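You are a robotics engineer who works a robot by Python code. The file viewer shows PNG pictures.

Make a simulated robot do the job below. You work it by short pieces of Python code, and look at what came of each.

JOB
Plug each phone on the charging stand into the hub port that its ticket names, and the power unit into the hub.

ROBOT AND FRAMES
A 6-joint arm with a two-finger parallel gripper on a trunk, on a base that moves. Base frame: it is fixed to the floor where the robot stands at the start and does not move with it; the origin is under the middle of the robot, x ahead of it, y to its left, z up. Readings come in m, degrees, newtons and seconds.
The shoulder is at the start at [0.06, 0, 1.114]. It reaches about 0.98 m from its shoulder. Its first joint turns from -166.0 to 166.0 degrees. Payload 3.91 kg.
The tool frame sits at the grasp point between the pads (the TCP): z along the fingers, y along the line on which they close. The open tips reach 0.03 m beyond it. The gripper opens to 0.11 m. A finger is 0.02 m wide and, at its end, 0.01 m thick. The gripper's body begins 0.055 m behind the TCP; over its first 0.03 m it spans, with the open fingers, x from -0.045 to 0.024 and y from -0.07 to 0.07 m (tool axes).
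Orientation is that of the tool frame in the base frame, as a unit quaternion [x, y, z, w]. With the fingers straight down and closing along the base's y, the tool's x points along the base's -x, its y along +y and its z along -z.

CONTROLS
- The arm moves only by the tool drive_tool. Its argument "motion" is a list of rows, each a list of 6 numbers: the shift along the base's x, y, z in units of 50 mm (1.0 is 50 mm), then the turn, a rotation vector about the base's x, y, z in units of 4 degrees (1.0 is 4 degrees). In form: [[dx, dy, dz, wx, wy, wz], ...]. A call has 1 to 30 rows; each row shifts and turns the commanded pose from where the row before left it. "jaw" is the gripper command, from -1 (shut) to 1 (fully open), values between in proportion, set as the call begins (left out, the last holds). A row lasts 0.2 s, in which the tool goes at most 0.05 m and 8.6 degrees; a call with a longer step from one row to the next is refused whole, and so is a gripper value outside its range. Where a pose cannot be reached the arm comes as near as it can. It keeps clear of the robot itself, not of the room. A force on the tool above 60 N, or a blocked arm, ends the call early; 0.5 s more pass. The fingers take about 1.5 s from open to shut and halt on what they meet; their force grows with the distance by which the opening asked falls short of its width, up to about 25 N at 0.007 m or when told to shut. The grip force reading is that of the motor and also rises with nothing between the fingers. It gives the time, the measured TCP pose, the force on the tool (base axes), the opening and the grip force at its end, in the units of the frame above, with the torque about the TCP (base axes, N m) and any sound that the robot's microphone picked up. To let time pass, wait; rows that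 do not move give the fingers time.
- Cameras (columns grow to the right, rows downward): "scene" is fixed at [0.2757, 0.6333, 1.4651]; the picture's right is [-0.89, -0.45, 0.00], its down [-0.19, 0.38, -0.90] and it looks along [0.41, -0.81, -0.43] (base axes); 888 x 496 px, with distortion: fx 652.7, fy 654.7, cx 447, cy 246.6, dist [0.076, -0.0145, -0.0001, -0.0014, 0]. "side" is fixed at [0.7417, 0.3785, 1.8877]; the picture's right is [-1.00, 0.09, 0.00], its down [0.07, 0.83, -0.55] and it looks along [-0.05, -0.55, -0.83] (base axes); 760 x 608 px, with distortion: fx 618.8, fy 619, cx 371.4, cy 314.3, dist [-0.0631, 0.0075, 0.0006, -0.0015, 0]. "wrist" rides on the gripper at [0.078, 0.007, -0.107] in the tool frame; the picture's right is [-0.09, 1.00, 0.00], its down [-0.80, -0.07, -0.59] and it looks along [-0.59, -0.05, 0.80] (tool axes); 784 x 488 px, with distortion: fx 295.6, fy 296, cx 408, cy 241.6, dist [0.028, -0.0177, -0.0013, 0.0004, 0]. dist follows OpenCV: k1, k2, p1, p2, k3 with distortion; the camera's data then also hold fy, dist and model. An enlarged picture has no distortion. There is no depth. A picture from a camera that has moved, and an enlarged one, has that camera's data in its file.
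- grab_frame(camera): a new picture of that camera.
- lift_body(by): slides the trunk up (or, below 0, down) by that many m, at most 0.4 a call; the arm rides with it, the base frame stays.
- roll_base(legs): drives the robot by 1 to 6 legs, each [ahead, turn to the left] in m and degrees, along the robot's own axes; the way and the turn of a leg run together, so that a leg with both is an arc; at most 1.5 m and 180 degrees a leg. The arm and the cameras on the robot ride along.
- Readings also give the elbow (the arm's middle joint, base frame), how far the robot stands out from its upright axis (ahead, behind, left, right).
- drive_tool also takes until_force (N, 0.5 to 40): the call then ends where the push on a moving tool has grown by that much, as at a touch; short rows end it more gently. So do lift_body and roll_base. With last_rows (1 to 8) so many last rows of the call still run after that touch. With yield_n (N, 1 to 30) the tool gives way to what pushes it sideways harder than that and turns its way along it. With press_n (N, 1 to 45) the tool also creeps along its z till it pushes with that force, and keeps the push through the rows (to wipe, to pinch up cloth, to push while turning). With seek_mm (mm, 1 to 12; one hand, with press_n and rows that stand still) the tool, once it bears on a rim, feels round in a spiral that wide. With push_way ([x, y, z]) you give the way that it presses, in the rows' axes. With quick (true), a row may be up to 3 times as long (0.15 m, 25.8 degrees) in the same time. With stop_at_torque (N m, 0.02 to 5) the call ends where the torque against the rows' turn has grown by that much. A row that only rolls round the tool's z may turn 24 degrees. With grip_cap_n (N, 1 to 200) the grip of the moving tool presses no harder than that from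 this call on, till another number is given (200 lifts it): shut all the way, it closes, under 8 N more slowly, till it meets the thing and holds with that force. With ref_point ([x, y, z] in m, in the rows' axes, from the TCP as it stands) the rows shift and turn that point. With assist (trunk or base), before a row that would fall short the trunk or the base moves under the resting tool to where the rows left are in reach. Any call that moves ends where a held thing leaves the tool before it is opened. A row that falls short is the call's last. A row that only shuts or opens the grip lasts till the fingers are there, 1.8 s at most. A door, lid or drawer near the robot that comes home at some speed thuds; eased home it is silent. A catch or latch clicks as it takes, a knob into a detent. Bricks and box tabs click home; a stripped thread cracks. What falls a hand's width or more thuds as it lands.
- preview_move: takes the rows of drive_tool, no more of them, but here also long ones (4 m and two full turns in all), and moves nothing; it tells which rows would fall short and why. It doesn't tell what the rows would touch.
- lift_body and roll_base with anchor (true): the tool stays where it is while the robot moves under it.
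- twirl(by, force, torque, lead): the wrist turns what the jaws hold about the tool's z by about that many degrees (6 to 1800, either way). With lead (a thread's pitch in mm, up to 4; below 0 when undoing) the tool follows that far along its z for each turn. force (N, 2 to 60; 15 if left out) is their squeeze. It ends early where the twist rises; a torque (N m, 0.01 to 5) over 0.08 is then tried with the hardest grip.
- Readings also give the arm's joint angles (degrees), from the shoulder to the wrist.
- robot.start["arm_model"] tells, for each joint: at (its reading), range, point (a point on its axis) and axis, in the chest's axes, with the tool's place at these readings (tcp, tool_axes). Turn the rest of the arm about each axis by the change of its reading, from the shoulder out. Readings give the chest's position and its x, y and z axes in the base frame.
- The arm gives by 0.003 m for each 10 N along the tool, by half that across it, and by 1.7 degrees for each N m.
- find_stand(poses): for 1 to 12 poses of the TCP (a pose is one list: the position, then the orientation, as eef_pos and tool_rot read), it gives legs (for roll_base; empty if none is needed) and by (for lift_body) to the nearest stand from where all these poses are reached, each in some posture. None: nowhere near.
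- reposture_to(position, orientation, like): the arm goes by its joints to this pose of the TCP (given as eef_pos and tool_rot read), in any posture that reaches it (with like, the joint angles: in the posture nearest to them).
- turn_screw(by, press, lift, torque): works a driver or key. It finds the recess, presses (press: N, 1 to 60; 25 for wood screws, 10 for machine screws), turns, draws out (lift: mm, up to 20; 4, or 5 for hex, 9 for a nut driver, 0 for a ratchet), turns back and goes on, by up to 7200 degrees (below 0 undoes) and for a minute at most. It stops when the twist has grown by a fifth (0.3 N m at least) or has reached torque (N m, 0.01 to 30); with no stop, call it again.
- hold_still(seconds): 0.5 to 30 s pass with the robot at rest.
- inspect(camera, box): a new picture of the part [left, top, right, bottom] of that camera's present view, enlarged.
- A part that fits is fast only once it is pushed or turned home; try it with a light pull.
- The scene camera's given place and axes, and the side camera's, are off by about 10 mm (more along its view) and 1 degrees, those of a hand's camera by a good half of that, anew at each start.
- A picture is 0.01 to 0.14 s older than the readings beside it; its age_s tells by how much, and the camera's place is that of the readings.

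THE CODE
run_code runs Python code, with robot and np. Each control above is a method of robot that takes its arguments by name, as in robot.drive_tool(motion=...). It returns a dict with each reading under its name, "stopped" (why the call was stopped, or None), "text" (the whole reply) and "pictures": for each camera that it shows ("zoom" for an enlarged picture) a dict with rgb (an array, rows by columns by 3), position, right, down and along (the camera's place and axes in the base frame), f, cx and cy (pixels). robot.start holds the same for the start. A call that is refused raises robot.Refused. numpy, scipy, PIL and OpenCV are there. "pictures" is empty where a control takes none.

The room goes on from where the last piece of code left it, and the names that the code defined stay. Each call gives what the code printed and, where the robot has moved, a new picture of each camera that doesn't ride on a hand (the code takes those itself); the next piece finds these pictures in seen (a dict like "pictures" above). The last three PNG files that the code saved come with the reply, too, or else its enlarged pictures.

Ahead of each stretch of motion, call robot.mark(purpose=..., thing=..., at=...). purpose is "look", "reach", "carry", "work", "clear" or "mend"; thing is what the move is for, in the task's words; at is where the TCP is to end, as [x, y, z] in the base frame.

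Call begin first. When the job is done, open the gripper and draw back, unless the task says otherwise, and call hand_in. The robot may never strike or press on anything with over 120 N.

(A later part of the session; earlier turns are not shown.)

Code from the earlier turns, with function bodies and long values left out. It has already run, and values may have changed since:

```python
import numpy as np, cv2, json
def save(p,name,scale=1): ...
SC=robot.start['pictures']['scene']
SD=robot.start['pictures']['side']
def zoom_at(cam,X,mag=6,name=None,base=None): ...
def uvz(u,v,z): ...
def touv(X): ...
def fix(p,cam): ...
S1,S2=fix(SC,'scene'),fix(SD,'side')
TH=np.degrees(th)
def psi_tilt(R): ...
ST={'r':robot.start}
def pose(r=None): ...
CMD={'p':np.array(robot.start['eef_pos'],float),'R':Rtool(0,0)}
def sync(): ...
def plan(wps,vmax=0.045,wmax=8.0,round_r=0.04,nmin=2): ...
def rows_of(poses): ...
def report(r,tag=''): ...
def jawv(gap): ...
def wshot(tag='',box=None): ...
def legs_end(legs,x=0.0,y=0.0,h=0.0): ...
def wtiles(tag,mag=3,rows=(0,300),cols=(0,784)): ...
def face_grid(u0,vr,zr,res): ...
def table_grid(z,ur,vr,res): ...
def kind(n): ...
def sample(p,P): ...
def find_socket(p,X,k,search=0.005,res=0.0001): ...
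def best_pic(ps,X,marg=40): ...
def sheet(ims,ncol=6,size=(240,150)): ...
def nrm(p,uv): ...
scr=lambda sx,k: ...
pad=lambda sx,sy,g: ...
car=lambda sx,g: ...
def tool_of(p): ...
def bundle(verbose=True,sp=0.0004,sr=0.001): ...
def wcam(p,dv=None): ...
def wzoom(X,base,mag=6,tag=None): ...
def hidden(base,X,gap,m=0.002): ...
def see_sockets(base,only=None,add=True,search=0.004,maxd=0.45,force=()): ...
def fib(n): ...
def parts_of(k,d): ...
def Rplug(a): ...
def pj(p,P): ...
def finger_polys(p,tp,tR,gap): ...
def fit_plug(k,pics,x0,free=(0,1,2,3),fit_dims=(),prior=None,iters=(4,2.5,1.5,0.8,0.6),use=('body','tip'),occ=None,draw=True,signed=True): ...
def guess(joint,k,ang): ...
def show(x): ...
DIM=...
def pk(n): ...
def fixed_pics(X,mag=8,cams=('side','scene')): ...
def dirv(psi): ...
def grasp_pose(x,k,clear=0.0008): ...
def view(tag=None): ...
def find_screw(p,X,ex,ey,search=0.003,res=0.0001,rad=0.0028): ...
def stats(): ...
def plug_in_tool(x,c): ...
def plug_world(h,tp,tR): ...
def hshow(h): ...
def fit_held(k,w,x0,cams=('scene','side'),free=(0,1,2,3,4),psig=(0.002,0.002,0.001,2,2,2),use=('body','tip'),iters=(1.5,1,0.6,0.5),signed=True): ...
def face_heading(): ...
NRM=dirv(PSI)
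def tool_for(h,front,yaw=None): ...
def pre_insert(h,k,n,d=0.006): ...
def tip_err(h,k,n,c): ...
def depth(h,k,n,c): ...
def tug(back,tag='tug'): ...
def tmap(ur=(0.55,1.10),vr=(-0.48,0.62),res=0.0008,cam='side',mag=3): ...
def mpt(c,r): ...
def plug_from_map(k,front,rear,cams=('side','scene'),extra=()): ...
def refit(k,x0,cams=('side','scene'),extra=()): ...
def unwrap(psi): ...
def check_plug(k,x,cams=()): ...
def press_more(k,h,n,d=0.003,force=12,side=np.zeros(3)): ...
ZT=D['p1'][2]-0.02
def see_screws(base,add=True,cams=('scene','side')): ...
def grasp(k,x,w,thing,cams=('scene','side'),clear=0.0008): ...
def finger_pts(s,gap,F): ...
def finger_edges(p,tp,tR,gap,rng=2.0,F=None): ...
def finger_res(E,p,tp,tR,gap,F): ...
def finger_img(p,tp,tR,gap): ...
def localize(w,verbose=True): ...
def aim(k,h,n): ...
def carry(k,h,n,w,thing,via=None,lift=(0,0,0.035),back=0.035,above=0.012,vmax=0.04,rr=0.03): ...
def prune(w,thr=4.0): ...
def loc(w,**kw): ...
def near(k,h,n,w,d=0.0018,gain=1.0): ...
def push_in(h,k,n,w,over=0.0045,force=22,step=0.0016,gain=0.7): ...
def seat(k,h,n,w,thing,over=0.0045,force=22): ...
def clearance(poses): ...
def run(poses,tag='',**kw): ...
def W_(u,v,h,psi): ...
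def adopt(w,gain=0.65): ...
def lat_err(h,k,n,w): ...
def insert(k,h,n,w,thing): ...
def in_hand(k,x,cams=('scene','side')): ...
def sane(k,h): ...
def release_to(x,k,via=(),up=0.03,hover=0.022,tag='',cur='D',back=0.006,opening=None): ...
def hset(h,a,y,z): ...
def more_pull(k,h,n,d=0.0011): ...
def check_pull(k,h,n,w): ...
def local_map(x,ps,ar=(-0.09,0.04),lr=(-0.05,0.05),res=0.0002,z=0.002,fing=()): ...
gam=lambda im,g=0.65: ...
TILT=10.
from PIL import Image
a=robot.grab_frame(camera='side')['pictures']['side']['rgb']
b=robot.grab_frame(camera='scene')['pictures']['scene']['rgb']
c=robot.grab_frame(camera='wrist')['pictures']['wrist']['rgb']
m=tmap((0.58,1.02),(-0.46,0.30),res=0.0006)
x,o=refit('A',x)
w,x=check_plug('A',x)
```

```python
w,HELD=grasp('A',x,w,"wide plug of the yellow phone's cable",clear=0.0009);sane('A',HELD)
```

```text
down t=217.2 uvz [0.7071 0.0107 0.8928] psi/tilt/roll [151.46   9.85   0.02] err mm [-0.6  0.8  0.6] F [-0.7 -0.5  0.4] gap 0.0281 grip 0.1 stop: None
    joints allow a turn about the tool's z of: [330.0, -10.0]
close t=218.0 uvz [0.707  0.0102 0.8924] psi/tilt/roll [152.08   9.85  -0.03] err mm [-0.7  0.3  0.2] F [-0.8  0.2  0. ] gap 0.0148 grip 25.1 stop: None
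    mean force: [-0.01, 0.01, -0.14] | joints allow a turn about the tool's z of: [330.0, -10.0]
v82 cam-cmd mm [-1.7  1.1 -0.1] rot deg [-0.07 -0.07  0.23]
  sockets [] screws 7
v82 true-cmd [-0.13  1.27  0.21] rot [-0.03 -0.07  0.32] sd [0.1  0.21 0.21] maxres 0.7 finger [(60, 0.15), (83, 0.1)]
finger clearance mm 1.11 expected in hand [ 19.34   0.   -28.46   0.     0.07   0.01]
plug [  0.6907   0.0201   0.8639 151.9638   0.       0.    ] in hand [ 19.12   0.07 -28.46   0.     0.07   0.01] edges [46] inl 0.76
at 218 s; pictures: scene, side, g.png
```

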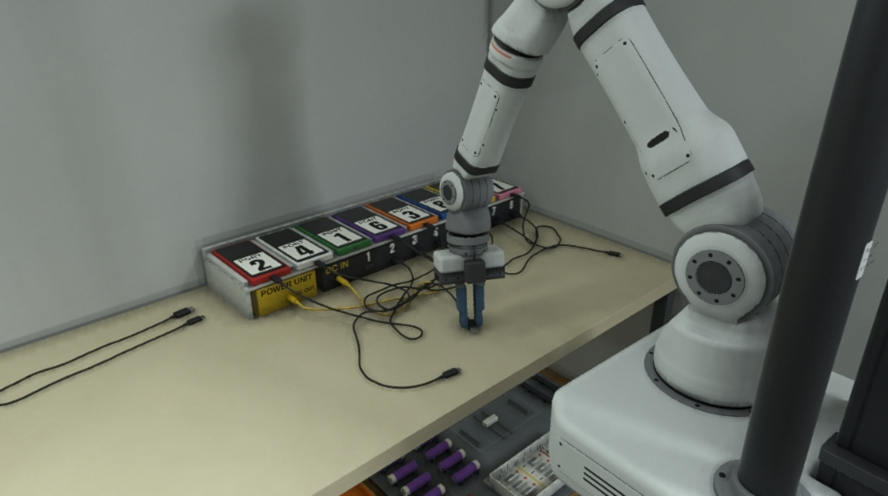

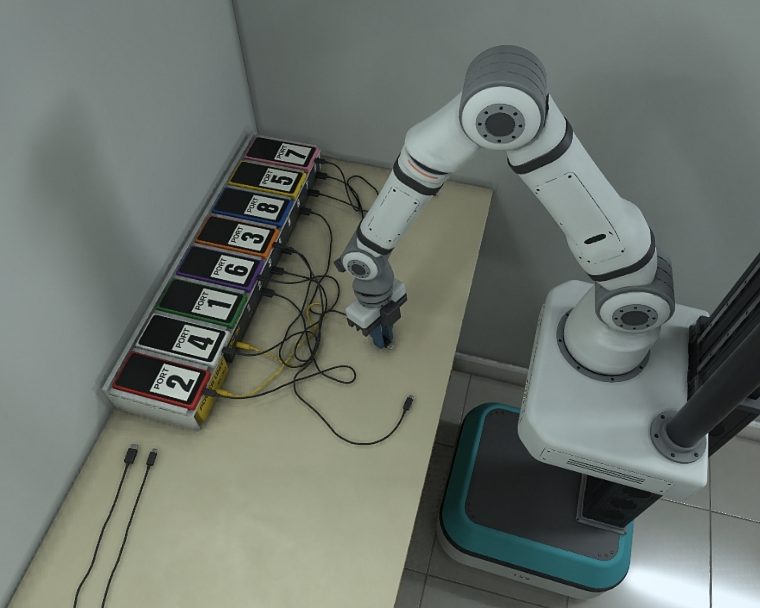

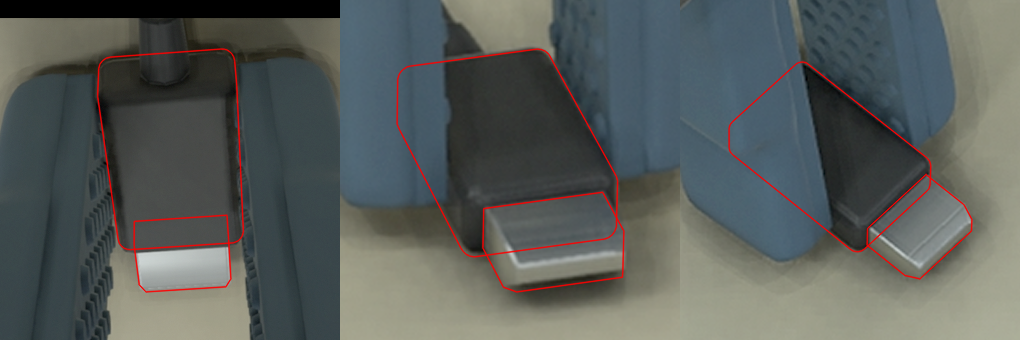

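```python
w,H2=carry('A',HELD,'p5',w,"wide plug into hub port 5",lift=(0,-0.005,0.05),via=[(0.755,-0.11,0.11),(0.85,-0.198,0.11)],back=0.02,above=0.016,rr=0.04,vmax=0.035)
print(lat_err(HELD,'A','p5',w)*1000)
```

```text
clearance {'over_phones': 0.042}
to p5 t=222.9 uvz [ 0.9312 -0.2014  0.9086] psi/tilt/roll [-0.08 10.22  0.29] err mm [-2.7 -2.   0.1] F [-0.1 -0.5  0. ] gap 0.0148 grip 25.7 stop: None
    joints allow a turn about the tool's z of: [190.0, -150.0]
v83 cam-cmd mm [-0.9 -2.9  1.5] rot deg [ 0.32 -0.4   0.11]
  sockets ['p5'] screws 4
v83 true-cmd [-1.64 -1.59  0.6 ] rot [ 0.3  -0.29  0.11] sd [0.12 0.12 0.13] maxres 0.6 finger [(60, 0.22), (64, 0.11)]
tip-socket mm (ahead,left,up) [-7.49 -1.4   0.75] yaw,pitch,roll [0.11 0.29 0.3 ]
plug [ 0.9515 -0.2007  0.8817  0.074   1.6618  0.2967] in hand [ 19.22   0.21 -27.5    0.15   1.44   0.01] edges [54, 10] inl 0.81
tip-socket mm (ahead,left,up) [-7.4  -1.24  1.94] yaw,pitch,roll [0.25 1.66 0.3 ]
[-1.3966  0.7511]
at 224 s; pictures: scene, side, a.png
```

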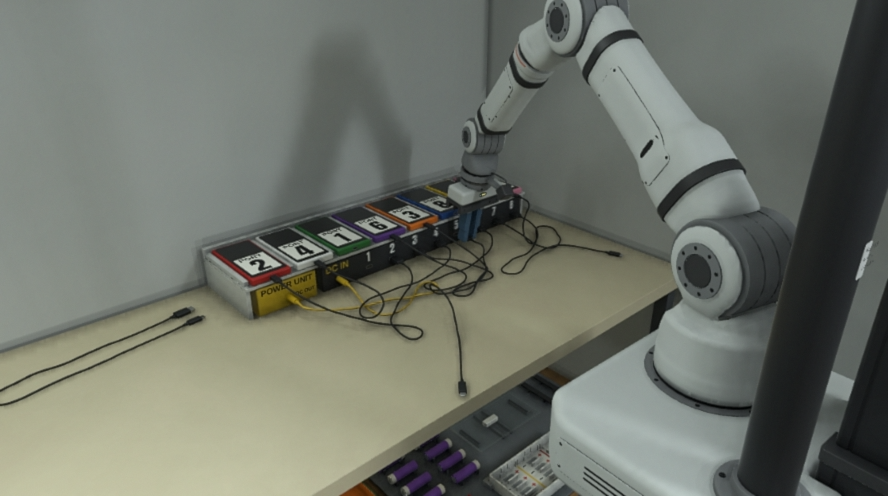

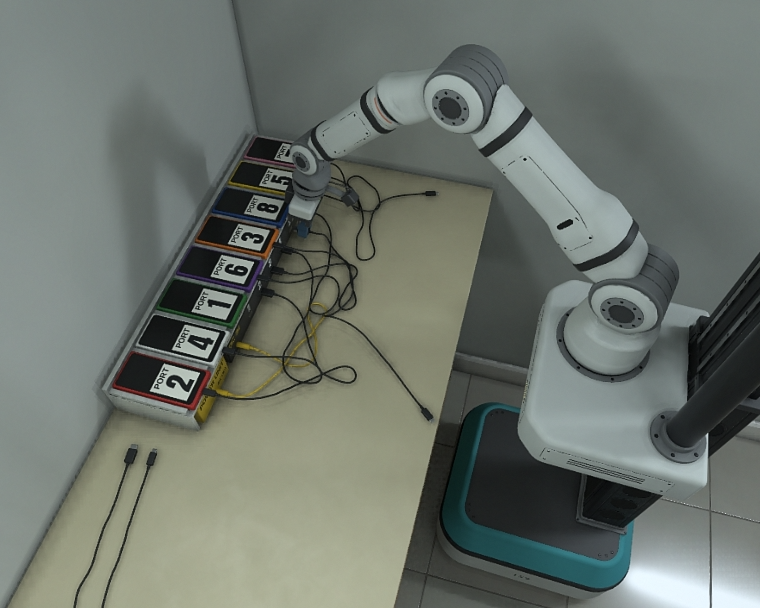

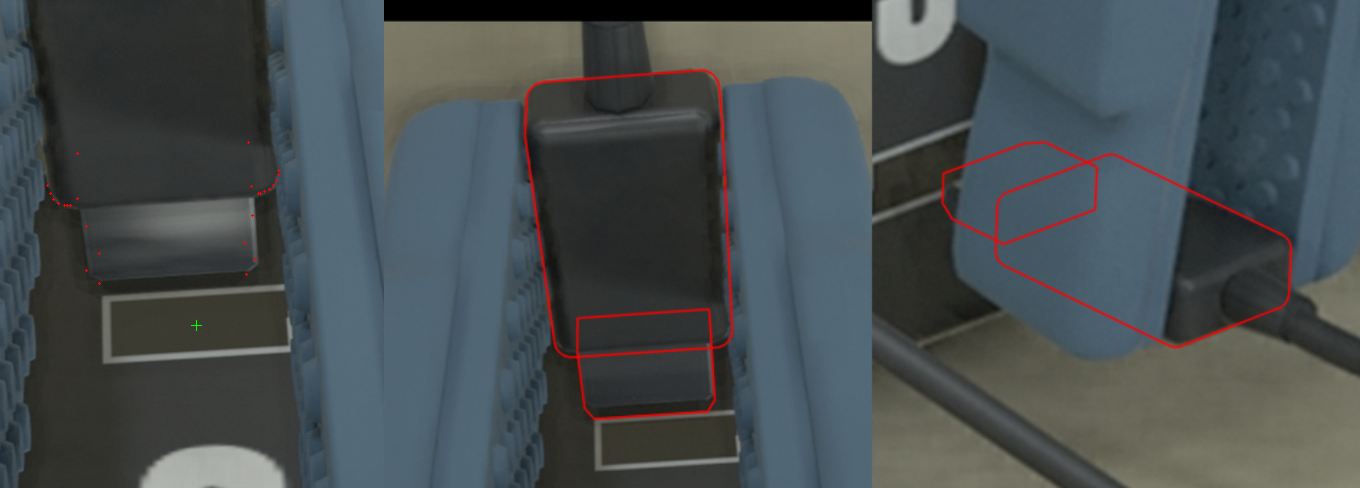

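```python
w,ok=insert('A',HELD,'p5',w,"wide plug into hub port 5");print(ok)
```

```text
near t=224.6 uvz [ 0.9368 -0.2004  0.907 ] psi/tilt/roll [ 0.12  9.93 -0.01] err mm [-1.1 -1.  -1.5] F [0.7 0.4 0.6] gap 0.0148 grip 24.9 stop: None
    joints allow a turn about the tool's z of: [190.0, -150.0]
v84 cam-cmd mm [ 1.7 -2.5 -0.3] rot deg [-0.13  0.05  0.11]
  sockets [] screws 4
v84 true-cmd [-0.93 -0.26 -0.63] rot [-0.07  0.09  0.2 ] sd [0.15 0.33 0.23] maxres 0.7 finger [(60, 0.24), (65, 0.09)]
tip-socket mm (ahead,left,up) [-2.97 -0.19 -0.68] yaw,pitch,roll [ 0.2  -0.09 -0.07]
   clearance {'over_phones': 0.029}
push p5 t=227.2 uvz [ 0.9503 -0.199   0.9083] psi/tilt/roll [-0.55  9.   -0.02] err mm [-3.4  0.5 -0.2] F [-13.8  -0.3   2.2] gap 0.0148 grip 24.9 stop: None
    joints allow a turn about the tool's z of: [190.0, -150.0] | heard: snap
v85 cam-cmd mm [-2.7 -0.3 -0.3] rot deg [ 0.05  0.85 -0.37]
  sockets [] screws 4
v85 true-cmd [-4.    0.24 -0.07] rot [ 0.02  0.93 -0.36] sd [0.16 0.32 0.23] maxres 0.6 finger [(59, 0.15), (54, 0.11)]
body front to face mm 0.04 snap True
tug t=228.0 uvz [ 0.9497 -0.1988  0.9078] psi/tilt/roll [-0.59 10.08 -0.15] err mm [ 2.2  0.6 -0.7] F [ 2.9 -3.3  0.1] gap 0.0148 grip 24.9 stop: None
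    mean force: [1.03, -2.43, 0.46] | joints allow a turn about the tool's z of: [190.0, -150.0]
v86 cam-cmd mm [ 2.2 -0.6 -0.1] rot deg [-0.18 -0.18 -0.45]
  sockets [] screws 4
v86 true-cmd [ 1.53  0.51 -0.36] rot [-0.17 -0.12 -0.43] sd [0.16 0.33 0.23] maxres 0.5 finger [(60, 0.18), (52, 0.12)]
depth before/after pull mm 0.04 -0.11
True
at 228 s; pictures: scene, side, s.png
```

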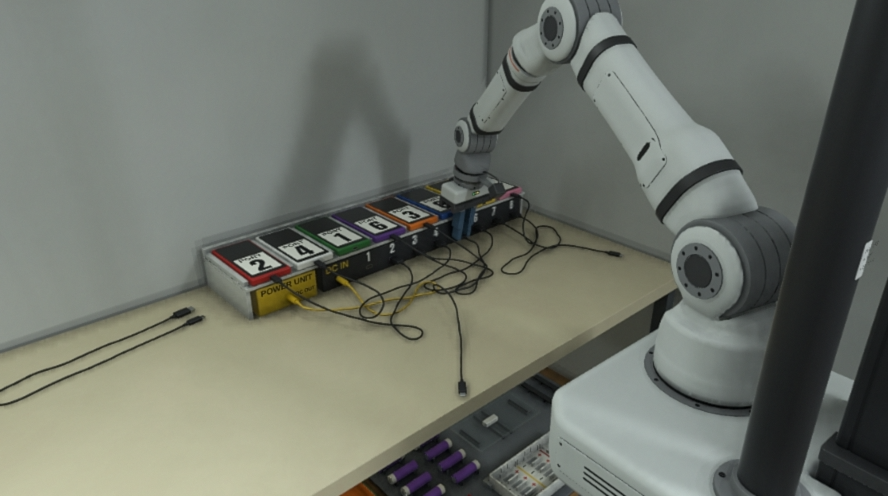

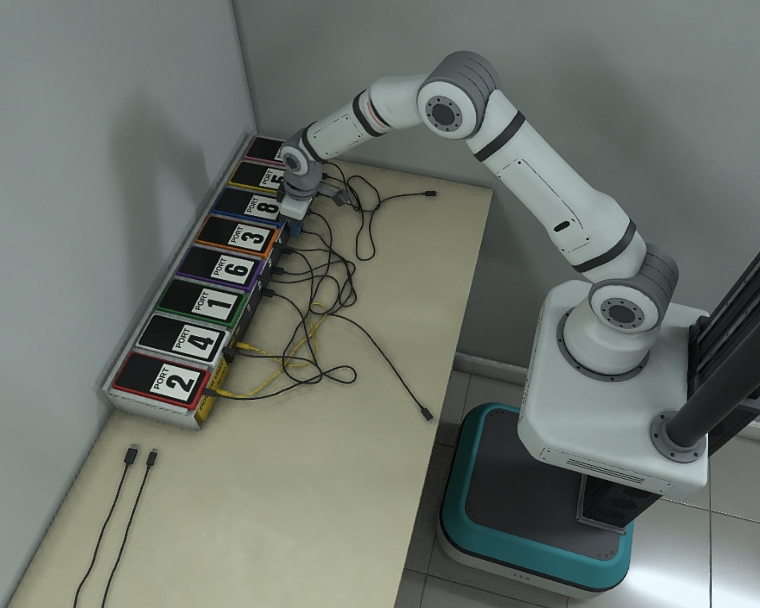

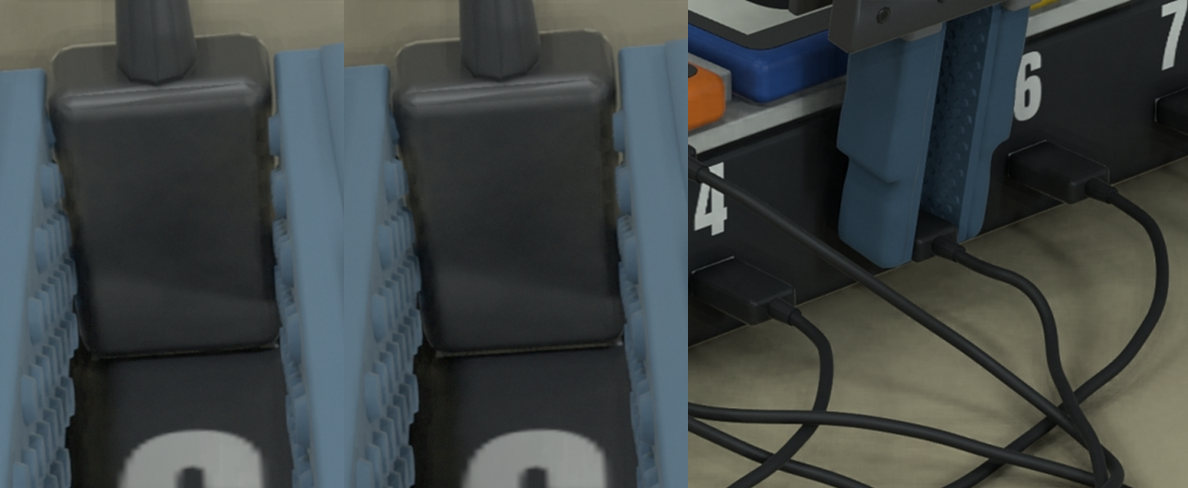

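```python
m=tmap((0.55,1.02),(-0.46,0.30),res=0.0006)
save(gam(m),'m.png')
z=zoom_at('scene',uvz(0.85,-0.05,ZT+0.01),3.2,base=S1)
save(gam(z['rgb']),'z.png')
```

```text
at 228 s; pictures: m.png, z.png
```

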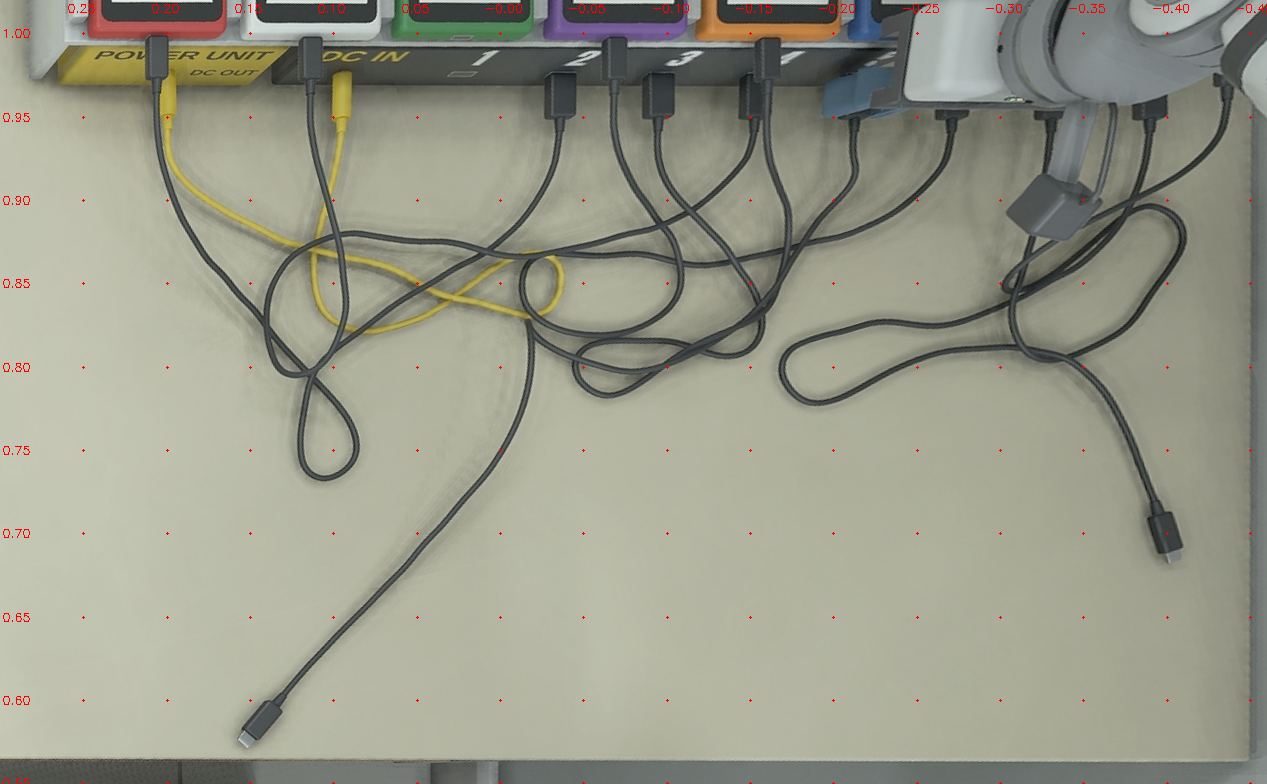

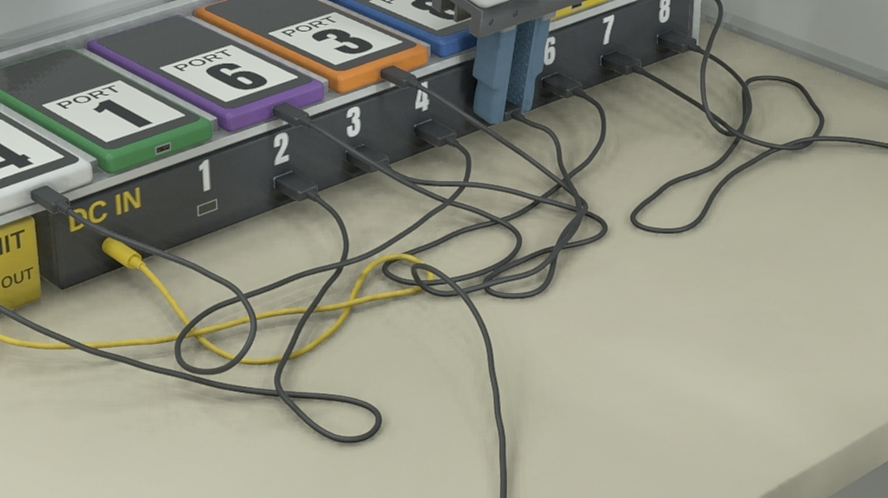

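```python
x,o=plug_from_map('C',(249,735),(276,704));save(o['img'],'f.png')
g=grasp_pose(x,'C');psi=unwrap(x[3]);print(touv(g),psi-TH)
p0=CMD['p'].copy();a0=psi_tilt(CMD['R'])[0]
VIA=[W_(0.86,-0.165,0.125,22),W_(0.66,0.08,0.11,120)]
wps=[(p0+[0,0,0.04]-NRM*0.006,a0,TILT)]+VIA+[(g+[0,0,0.04],psi,TILT),(g+[0,0,0.022],psi,TILT)]
poses=plan(wps,round_r=0.025);print(len(poses),clearance(poses));print(robot.preview_move(motion=rows_of(poses)[:30])['text'])
print(ST['r']['text'])
```

```text
plug [  0.5792   0.1505   0.8638 139.3405   0.       0.    ] edges [84, 68] inl 1.00
[0.5935 0.1382 0.8921] 139.34052299675727
21 {'right_wall': np.float64(0.19), 'back_wall': np.float64(0.168), 'over_phones': np.float64(0.053)}
every row is in reach
time: 228.0
eef_pos: [0.8126, -0.5302, 0.9078]
tool_rot: [0.189, 0.978, -0.018, 0.086]
contact_force: [1.5, -4.1, 0.1]
mean force: [1.03, -2.43, 0.46]
torque: [-0.07, -0.03, -0.03]
finger_gap: 0.0148
grip_force: 24.9
joint angles: [13.3, 50.1, 0.0, 84.2, 3.9, 35.9, -17.5]
elbow: [0.5435, -0.3452, 1.3413]
joints allow a turn about the tool's z of: [190.0, -150.0]
trunk travel left (down, up): [-0.539, 0.071]
robot x, y, heading: [0.2235, -0.1247, -22.9]
stands out: [0.737, 0.26, 0.263, 0.263]
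chest position: [0.2215, -0.1249, 1.1127]
chest axes: [[0.9197, -0.3927, -0.0005], [0.3927, 0.9197, 0.0003], [0.0003, -0.0004, 1.0]]
at 228 s; pictures: scene, side, f.png
```

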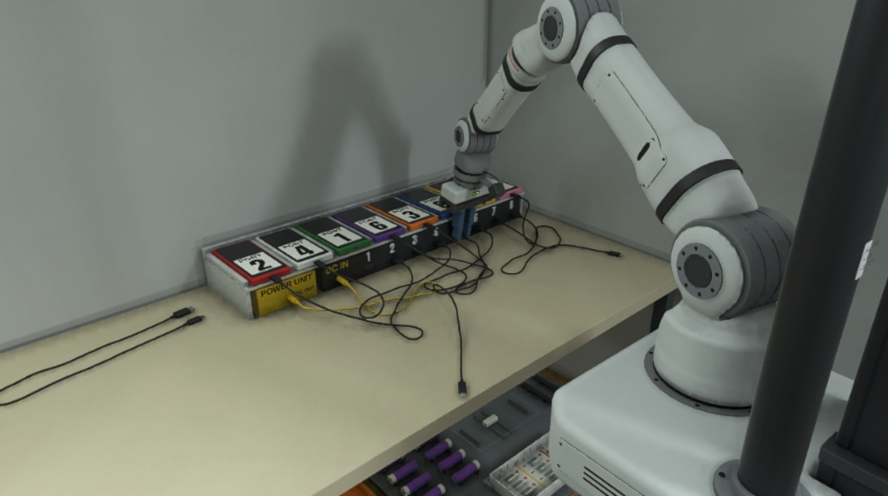

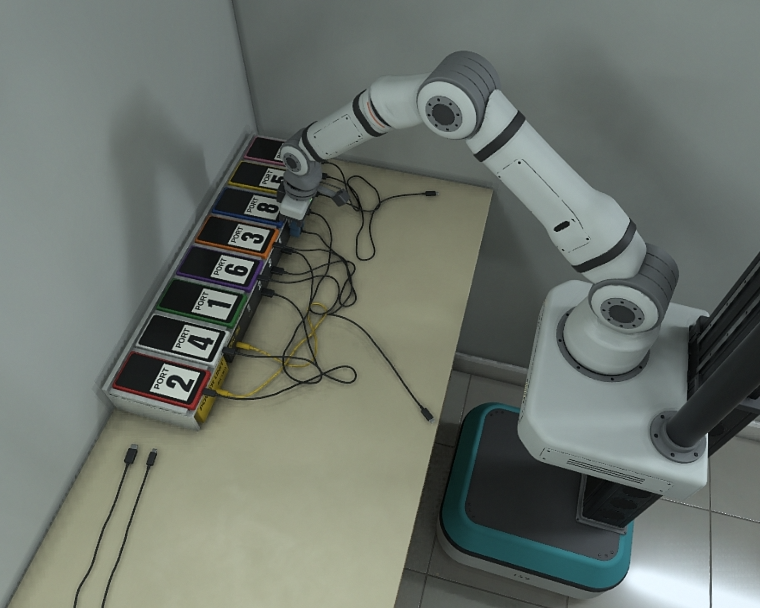

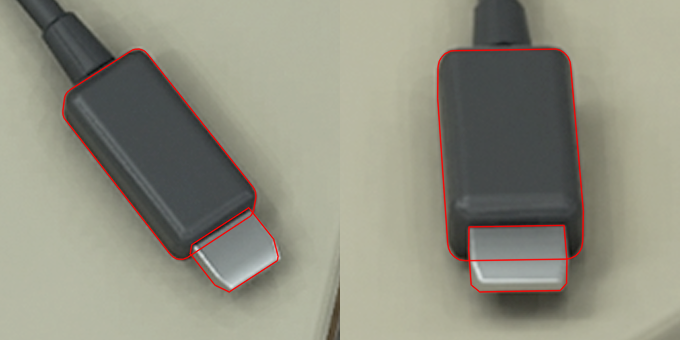

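```python
r=release_to(x,'C',tag="small plug of the yellow phone's cable",cur='A',up=0.045,via=VIA)
w,x=check_plug('C',x)
```

```text
open t=228.8 uvz [ 0.9492 -0.1986  0.9083] psi/tilt/roll [-0.13 10.1  -0.31] err mm [ 1.7  0.9 -0.2] F [-0.4 -0.1 -0.3] gap 0.0276 grip 0.0 stop: None
    mean force: [0.6, -1.66, 0.19] | joints allow a turn about the tool's z of: [190.0, -150.0]
   clearance {}
pre small plug of the yellow phone's cable t=233.7 uvz [0.596  0.1374 0.914 ] psi/tilt/roll [139.14  10.16  -0.18] err mm [ 2.5 -0.8 -0.1] F [-0.1 -0.   1.2] gap 0.0241 grip 0.1 stop: None
    joints allow a turn about the tool's z of: [310.0, -30.0]
v87 cam-cmd mm [0.8 0.6 0.4] rot deg [ 0.27  0.04 -0.28]
  sockets [] screws 7
v87 true-cmd [2.23 0.82 0.66] rot [ 0.28  0.04 -0.24] sd [0.09 0.19 0.2 ] maxres 0.5 finger [(95, 0.12), (102, 0.19)]
was [  0.5792   0.1505   0.8638 139.3405   0.       0.    ] 
now [  0.5791   0.1506   0.8638 139.4099   0.       0.    ] edges [86] inl 0.94
at 234 s; pictures: scene, side, a.png
```

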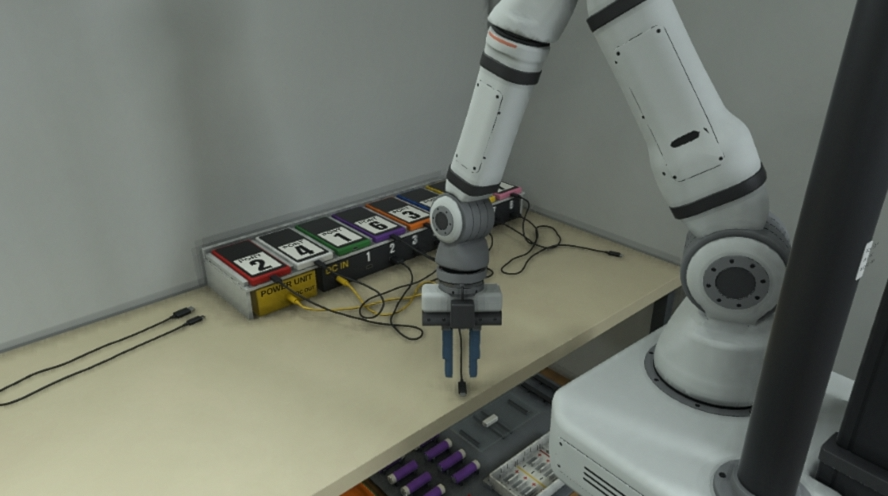

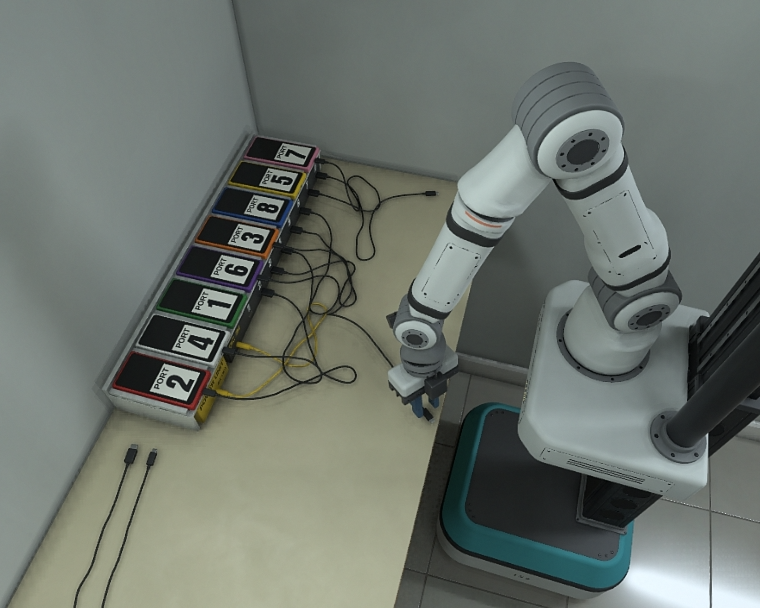

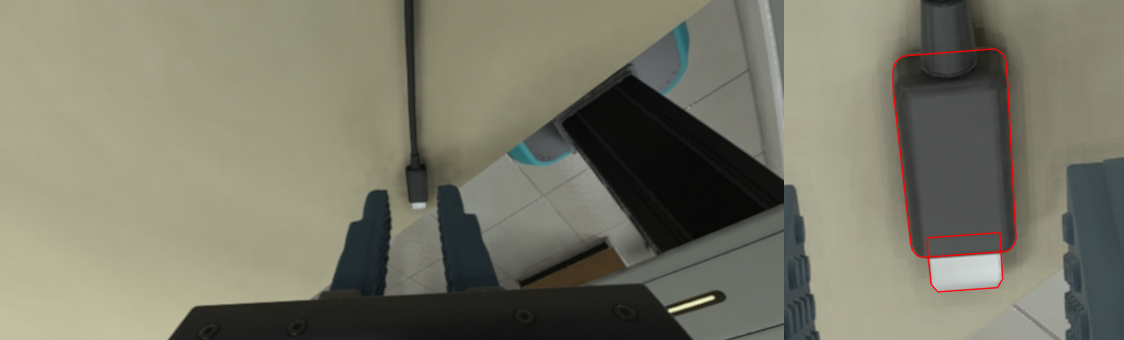

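```python
w,HELD=grasp('C',x,w,"small plug of the yellow phone's cable",clear=0.0007);sane('C',HELD)
```

```text
down t=235.1 uvz [0.5937 0.1387 0.8914] psi/tilt/roll [139.05  10.09  -0.07] err mm [ 0.2  0.4 -0.6] F [ 0.9 -0.3  0.2] gap 0.0235 grip 0.0 stop: None
    joints allow a turn about the tool's z of: [310.0, -30.0]
close t=235.7 uvz [0.5936 0.1386 0.8914] psi/tilt/roll [139.05  10.09  -0.07] err mm [ 0.1  0.3 -0.6] F [-0.  -1.1  0.6] gap 0.011 grip 24.7 stop: None
    mean force: [-0.29, -0.18, 1.03] | joints allow a turn about the tool's z of: [310.0, -30.0]
v88 cam-cmd mm [-1.   0.4  0. ] rot deg [ 0.09  0.04 -0.32]
  sockets [] screws 7
v88 true-cmd [ 1.01  0.8  -0.02] rot [ 0.15  0.07 -0.36] sd [0.1  0.19 0.21] maxres 0.6 finger [(60, 0.22), (98, 0.29)]
finger clearance mm 0.67 expected in hand [ 19.07   0.   -28.76  -0.    -0.15   0.06]
plug [  0.5798   0.1521   0.8633 139.0284   0.       0.    ] in hand [ 19.48  -0.11 -28.77  -0.02  -0.15   0.06] edges [33] inl 0.94
at 236 s; pictures: scene, side, g.png
```

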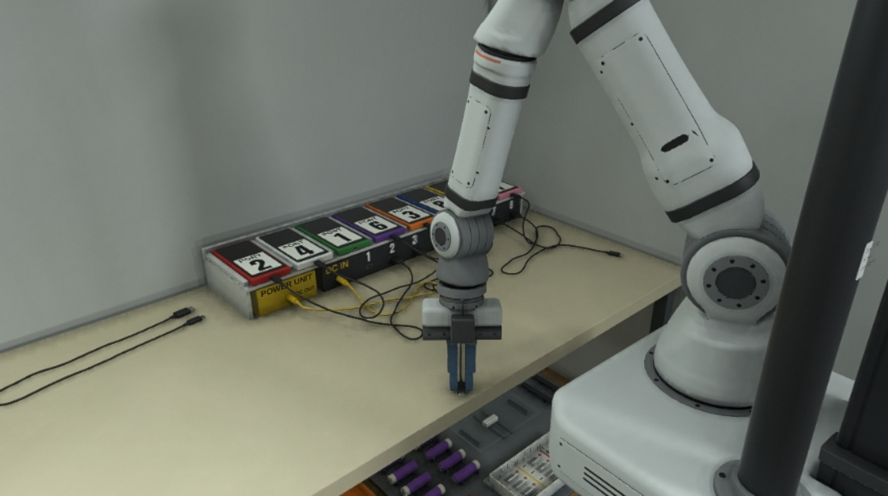

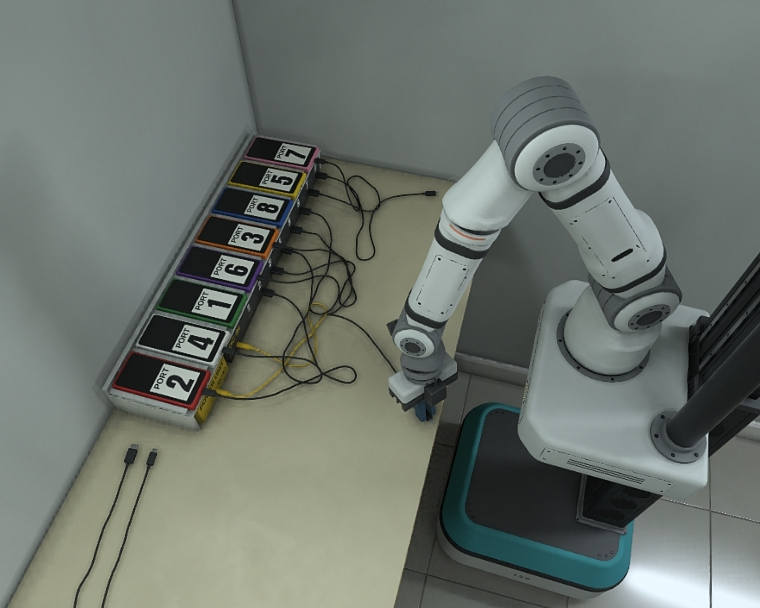

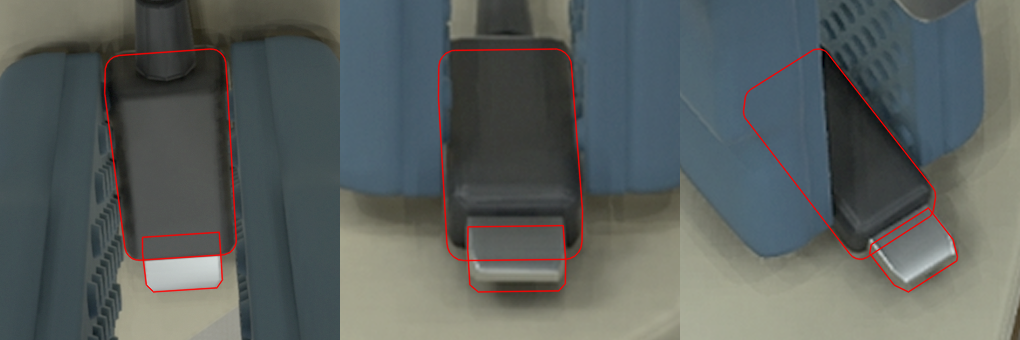

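```python
HELD=hset(HELD,18.9,-0.08,-28.15)
w,H2=carry('C',HELD,'yellow',w,"small plug into the yellow phone",lift=(0.005,-0.005,0.045),via=[(0.665,-0.05,0.105),(0.765,-0.215,0.125),(0.865,-0.28,0.12)],back=0.025,above=0.006,rr=0.05,vmax=0.04)
print(lat_err(HELD,'C','yellow',w)*1000)
```

```text
clearance {}
to yellow t=240.0 uvz [ 0.9352 -0.2848  0.9564] psi/tilt/roll [-0.24  9.99 -0.32] err mm [-1.2 -2.7 -0.7] F [-0.5 -0.5  0.2] gap 0.011 grip 25.2 stop: None
    joints allow a turn about the tool's z of: [200.0, -140.0]
v89 cam-cmd mm [-1.5 -4.7 -0.9] rot deg [-0.18  0.24 -0.02]
  sockets ['blue', 'yellow'] screws 4
v89 true-cmd [-2.29 -2.13 -1.3 ] rot [-0.27  0.29 -0.03] sd [0.1  0.1  0.11] maxres 1.0 finger [(21, 0.11), (19, 0.29)]
tip-socket mm (ahead,left,up) [-8.43 -2.28 -1.43] yaw,pitch,roll [-0.03 -0.29 -0.27]
plug [ 0.9527 -0.2843  0.928   0.0733  0.5323 -0.2687] in hand [ 18.58   0.11 -27.79   0.25   0.68   0.06] edges [35, 3] inl 0.95
tip-socket mm (ahead,left,up) [-8.74 -2.05 -0.97] yaw,pitch,roll [ 0.25  0.53 -0.27]
[-2.2824 -1.4286]
at 240 s; pictures: scene, side, a.png
```

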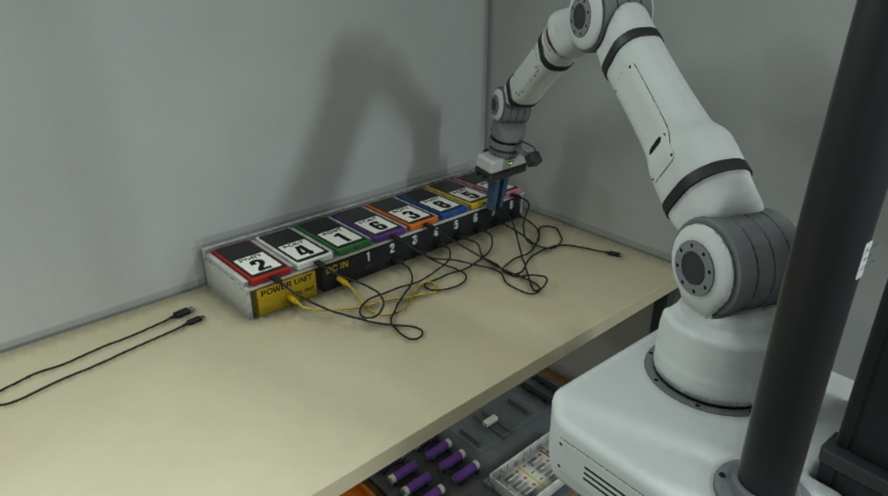

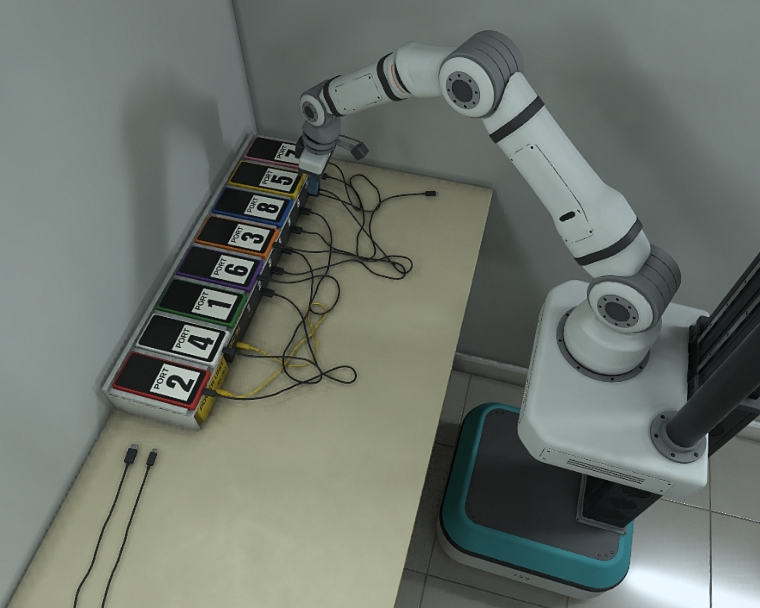

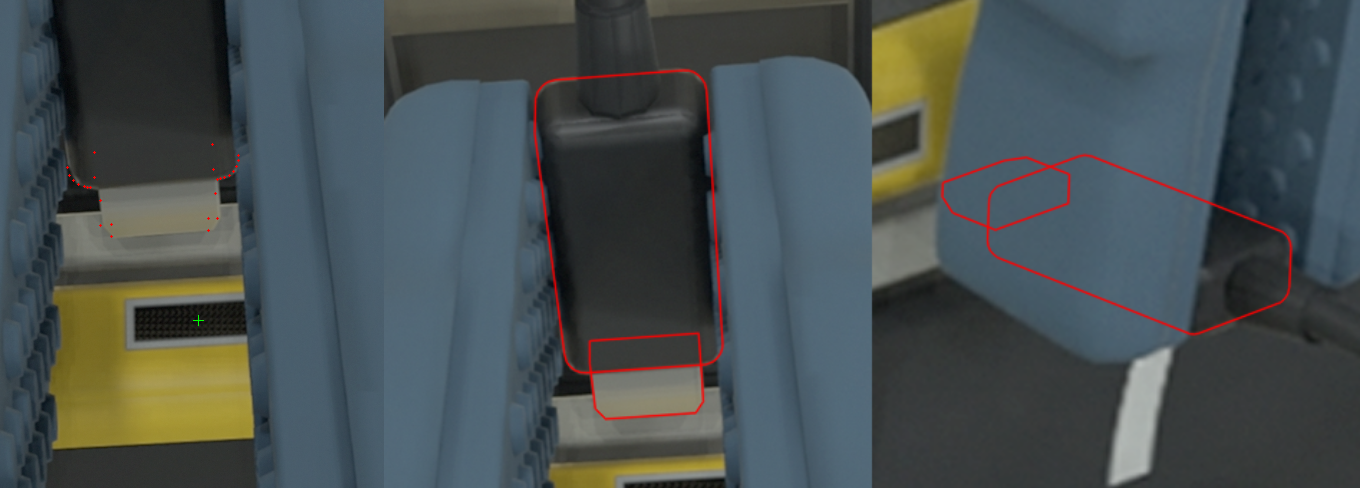

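```python
w,ok=insert('C',HELD,'yellow',w,"small plug into the yellow phone");print(ok)
```

```text
near t=241.5 uvz [ 0.9422 -0.2826  0.9583] psi/tilt/roll [-0.1  10.15  0.05] err mm [ 1.7 -0.5  1.2] F [ 0.1  0.7 -1. ] gap 0.011 grip 25.1 stop: None
    joints allow a turn about the tool's z of: [190.0, -140.0]
v90 cam-cmd mm [ 1.8 -0.1  0.8] rot deg [ 0.24 -0.14 -0.03]
  sockets ['blue'] screws 4
v90 true-cmd [0.65 0.38 1.16] rot [0.13 0.01 0.05] sd [0.1  0.1  0.11] maxres 0.5 finger [(24, 0.08), (31, 0.2)]
tip-socket mm (ahead,left,up) [-1.35  0.47  1.15] yaw,pitch,roll [ 0.05 -0.01  0.13]
   clearance {}
push yellow t=243.6 uvz [ 0.9513 -0.2832  0.9576] psi/tilt/roll [-0.22  9.47 -0.07] err mm [-2.3 -1.1  0.5] F [-9.6 -2.1 -1.9] gap 0.011 grip 24.3 stop: None
    joints allow a turn about the tool's z of: [190.0, -140.0] | heard: snap
v91 cam-cmd mm [-2.1 -0.6  0.2] rot deg [ 0.15  0.57 -0.19]
  sockets ['blue'] screws 4
v91 true-cmd [-3.19  0.63  0.7 ] rot [ 0.05  0.67 -0.11] sd [0.09 0.1  0.11] maxres 0.7 finger [(31, 0.19), (41, 0.18)]
body front to face mm 0.98 snap True
tug t=244.5 uvz [ 0.9493 -0.2816  0.9568] psi/tilt/roll [-0.59 10.55 -0.18] err mm [ 0.6  0.5 -0.3] F [ 0.6 -3.8 -0.1] gap 0.011 grip 25.4 stop: None
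    mean force: [-0.22, -3.49, -1.11] | joints allow a turn about the tool's z of: [190.0, -140.0]
v92 cam-cmd mm [ 0.6 -0.2  0.8] rot deg [-0.15 -0.56 -0.47]
  sockets ['blue'] screws 4
v92 true-cmd [ 0.85  1.   -0.1 ] rot [-0.2  -0.39 -0.41] sd [0.1  0.1  0.11] maxres 0.8 finger [(30, 0.23), (39, 0.2)]
depth before/after pull mm 0.98 0.74
True
at 245 s; pictures: scene, side, s.png
```

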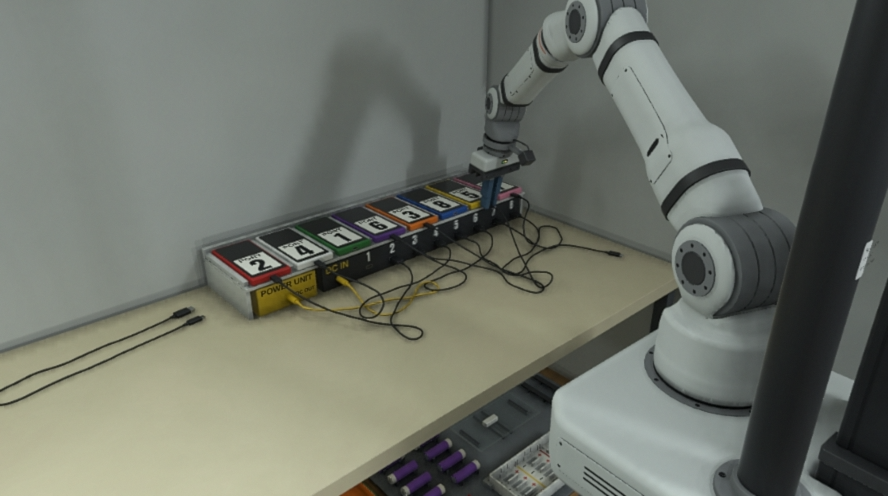

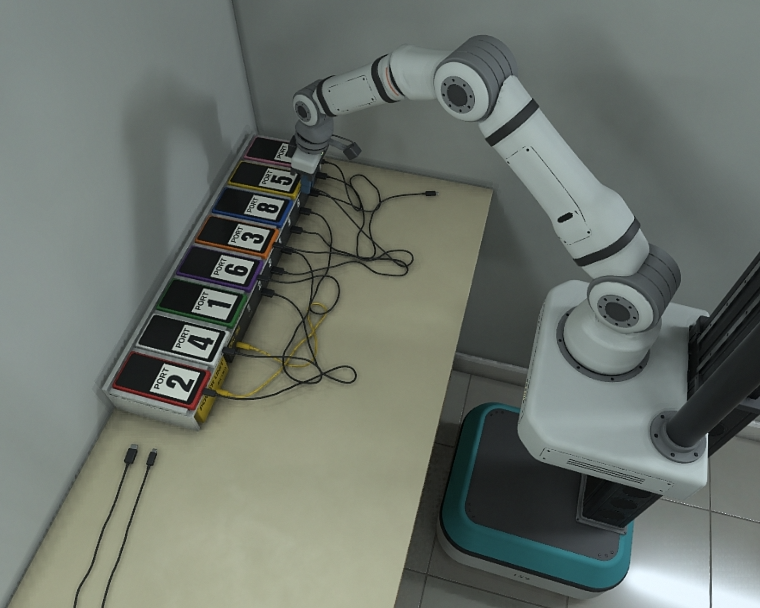

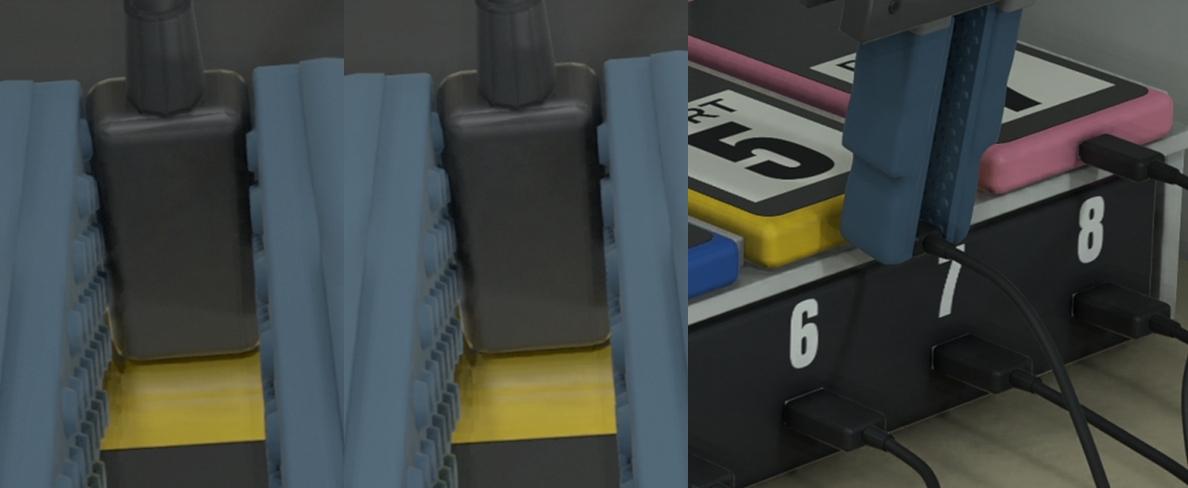

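```python
m=tmap((0.58,1.02),(-0.50,0.02),res=0.0005)
save(gam(m),'m.png')
z=zoom_at('scene',uvz(0.82,-0.28,ZT+0.01),4,base=S1)
save(gam(z['rgb']),'z.png')
```

```text
at 245 s; pictures: m.png, z.png
```

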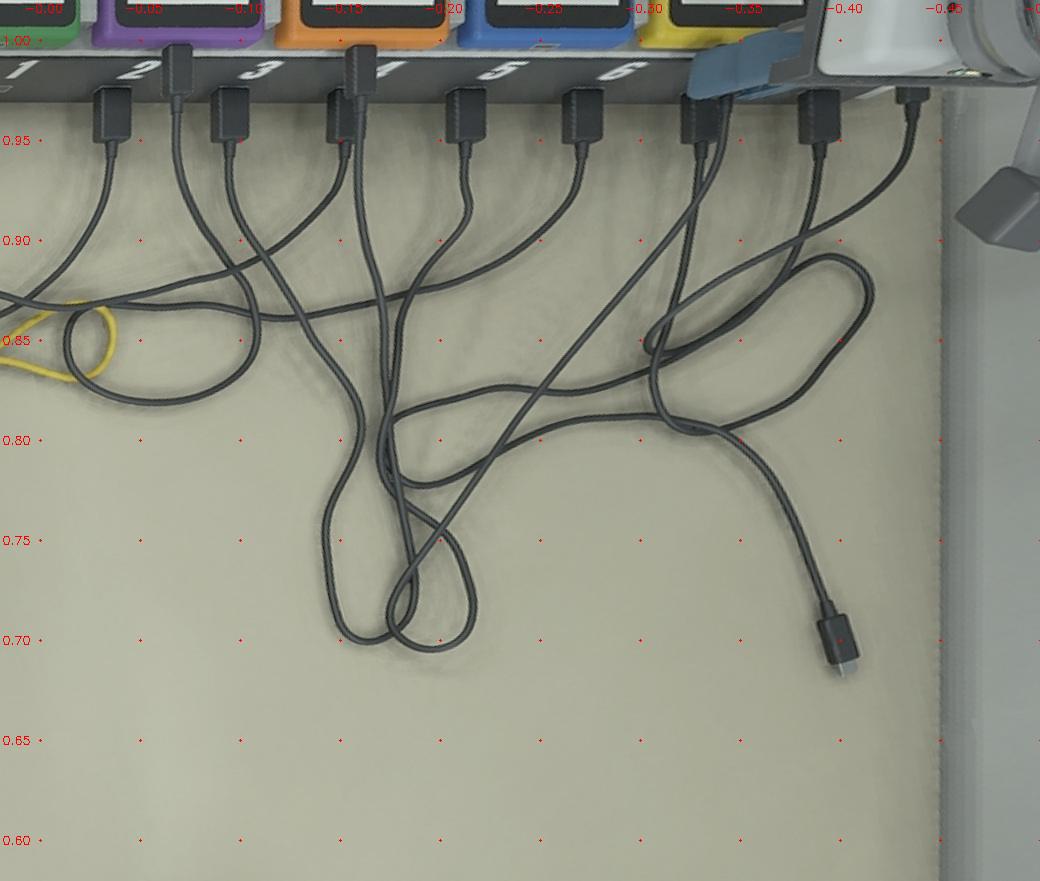

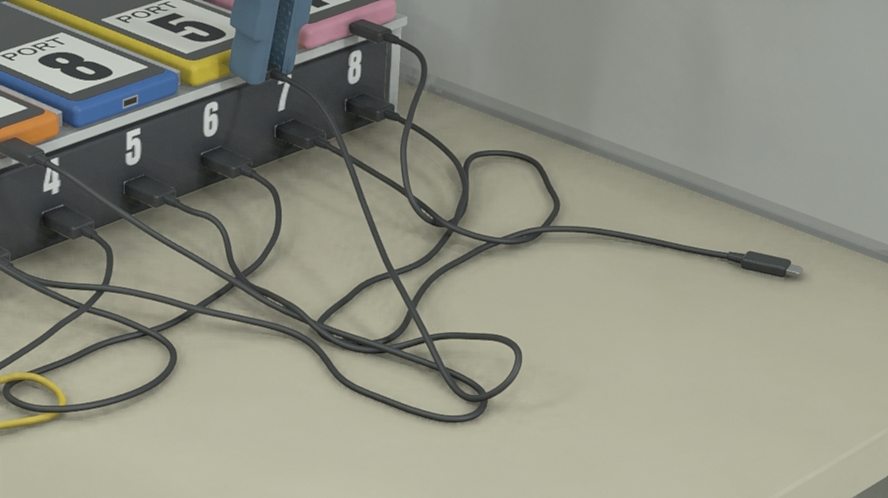

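```python
x,o=plug_from_map('C',(843,660),(832,615));ims=[o['img']]
pics=fixed_pics(x[:3]-0.01*dirv(x[3]),10)
best=[]
for ro in (-40,-20,0,20,40):
    x0=x.copy();x0[5]=ro;x0[2]=ZT+0.0033+0.0055*abs(np.sin(np.radians(ro)))
    xx,d,o=fit_plug('C',pics,x0,free=(0,1,2,3,4,5),use=('body','tip'),iters=(2,1.2,0.8,0.5,0.4));print(ro,show(xx),o['info']);best.append((xx,o))
save(np.vstack([np.hstack([ims[0],best[0][1]['img']]),np.hstack([best[1][1]['img'],best[2][1]['img']]),np.hstack([best[3][1]['img'],best[4][1]['img']])]),'f.png')
z1=zoom_at('side',x[:3]-0.01*dirv(x[3]),14,base=fix(SD,'side'));z2=zoom_at('scene',x[:3]-0.01*dirv(x[3]),16,base=fix(SC,'scene'))
save(np.hstack([gam(z1['rgb'])[56:552],gam(z2['rgb'])]),'z.png')
print(DIM)
```

```text
plug [  0.6892  -0.4023   0.8638 198.0112   0.       0.    ] edges [71, 77] inl 0.99
-40 [  0.6892  -0.4021   0.865  198.7658  -0.7744 -15.2507] edges [72, 67] inl 0.96
-20 [  0.6891  -0.4021   0.864  198.3877  -0.0991   1.7322] edges [116, 112] inl 0.96
0 [  0.6891  -0.4021   0.864  198.2976  -0.0358   1.7714] edges [116, 112] inl 0.97
20 [  0.6891  -0.4021   0.864  198.2979  -0.0362   1.7733] edges [116, 112] inl 0.97
40 [  0.6891  -0.4021   0.864  198.3781  -0.0818   1.7825] edges [116, 112] inl 0.97
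Traceback (most recent call last):
  File "code100", line 9, in <module>
    save(np.hstack([gam(z1['rgb'])[56:552],gam(z2['rgb'])]),'z.png')
         ~~~~~~~~~^^^^^^^^^^^^^^^^^^^^^^^^^^^^^^^^^^^^^^^^^
ValueError: all the input array dimensions except for the concatenation axis must match exactly, but along dimension 0, the array at index 0 has size 496 and the array at index 1 has size 498
at 245 s; pictures: f.png
```

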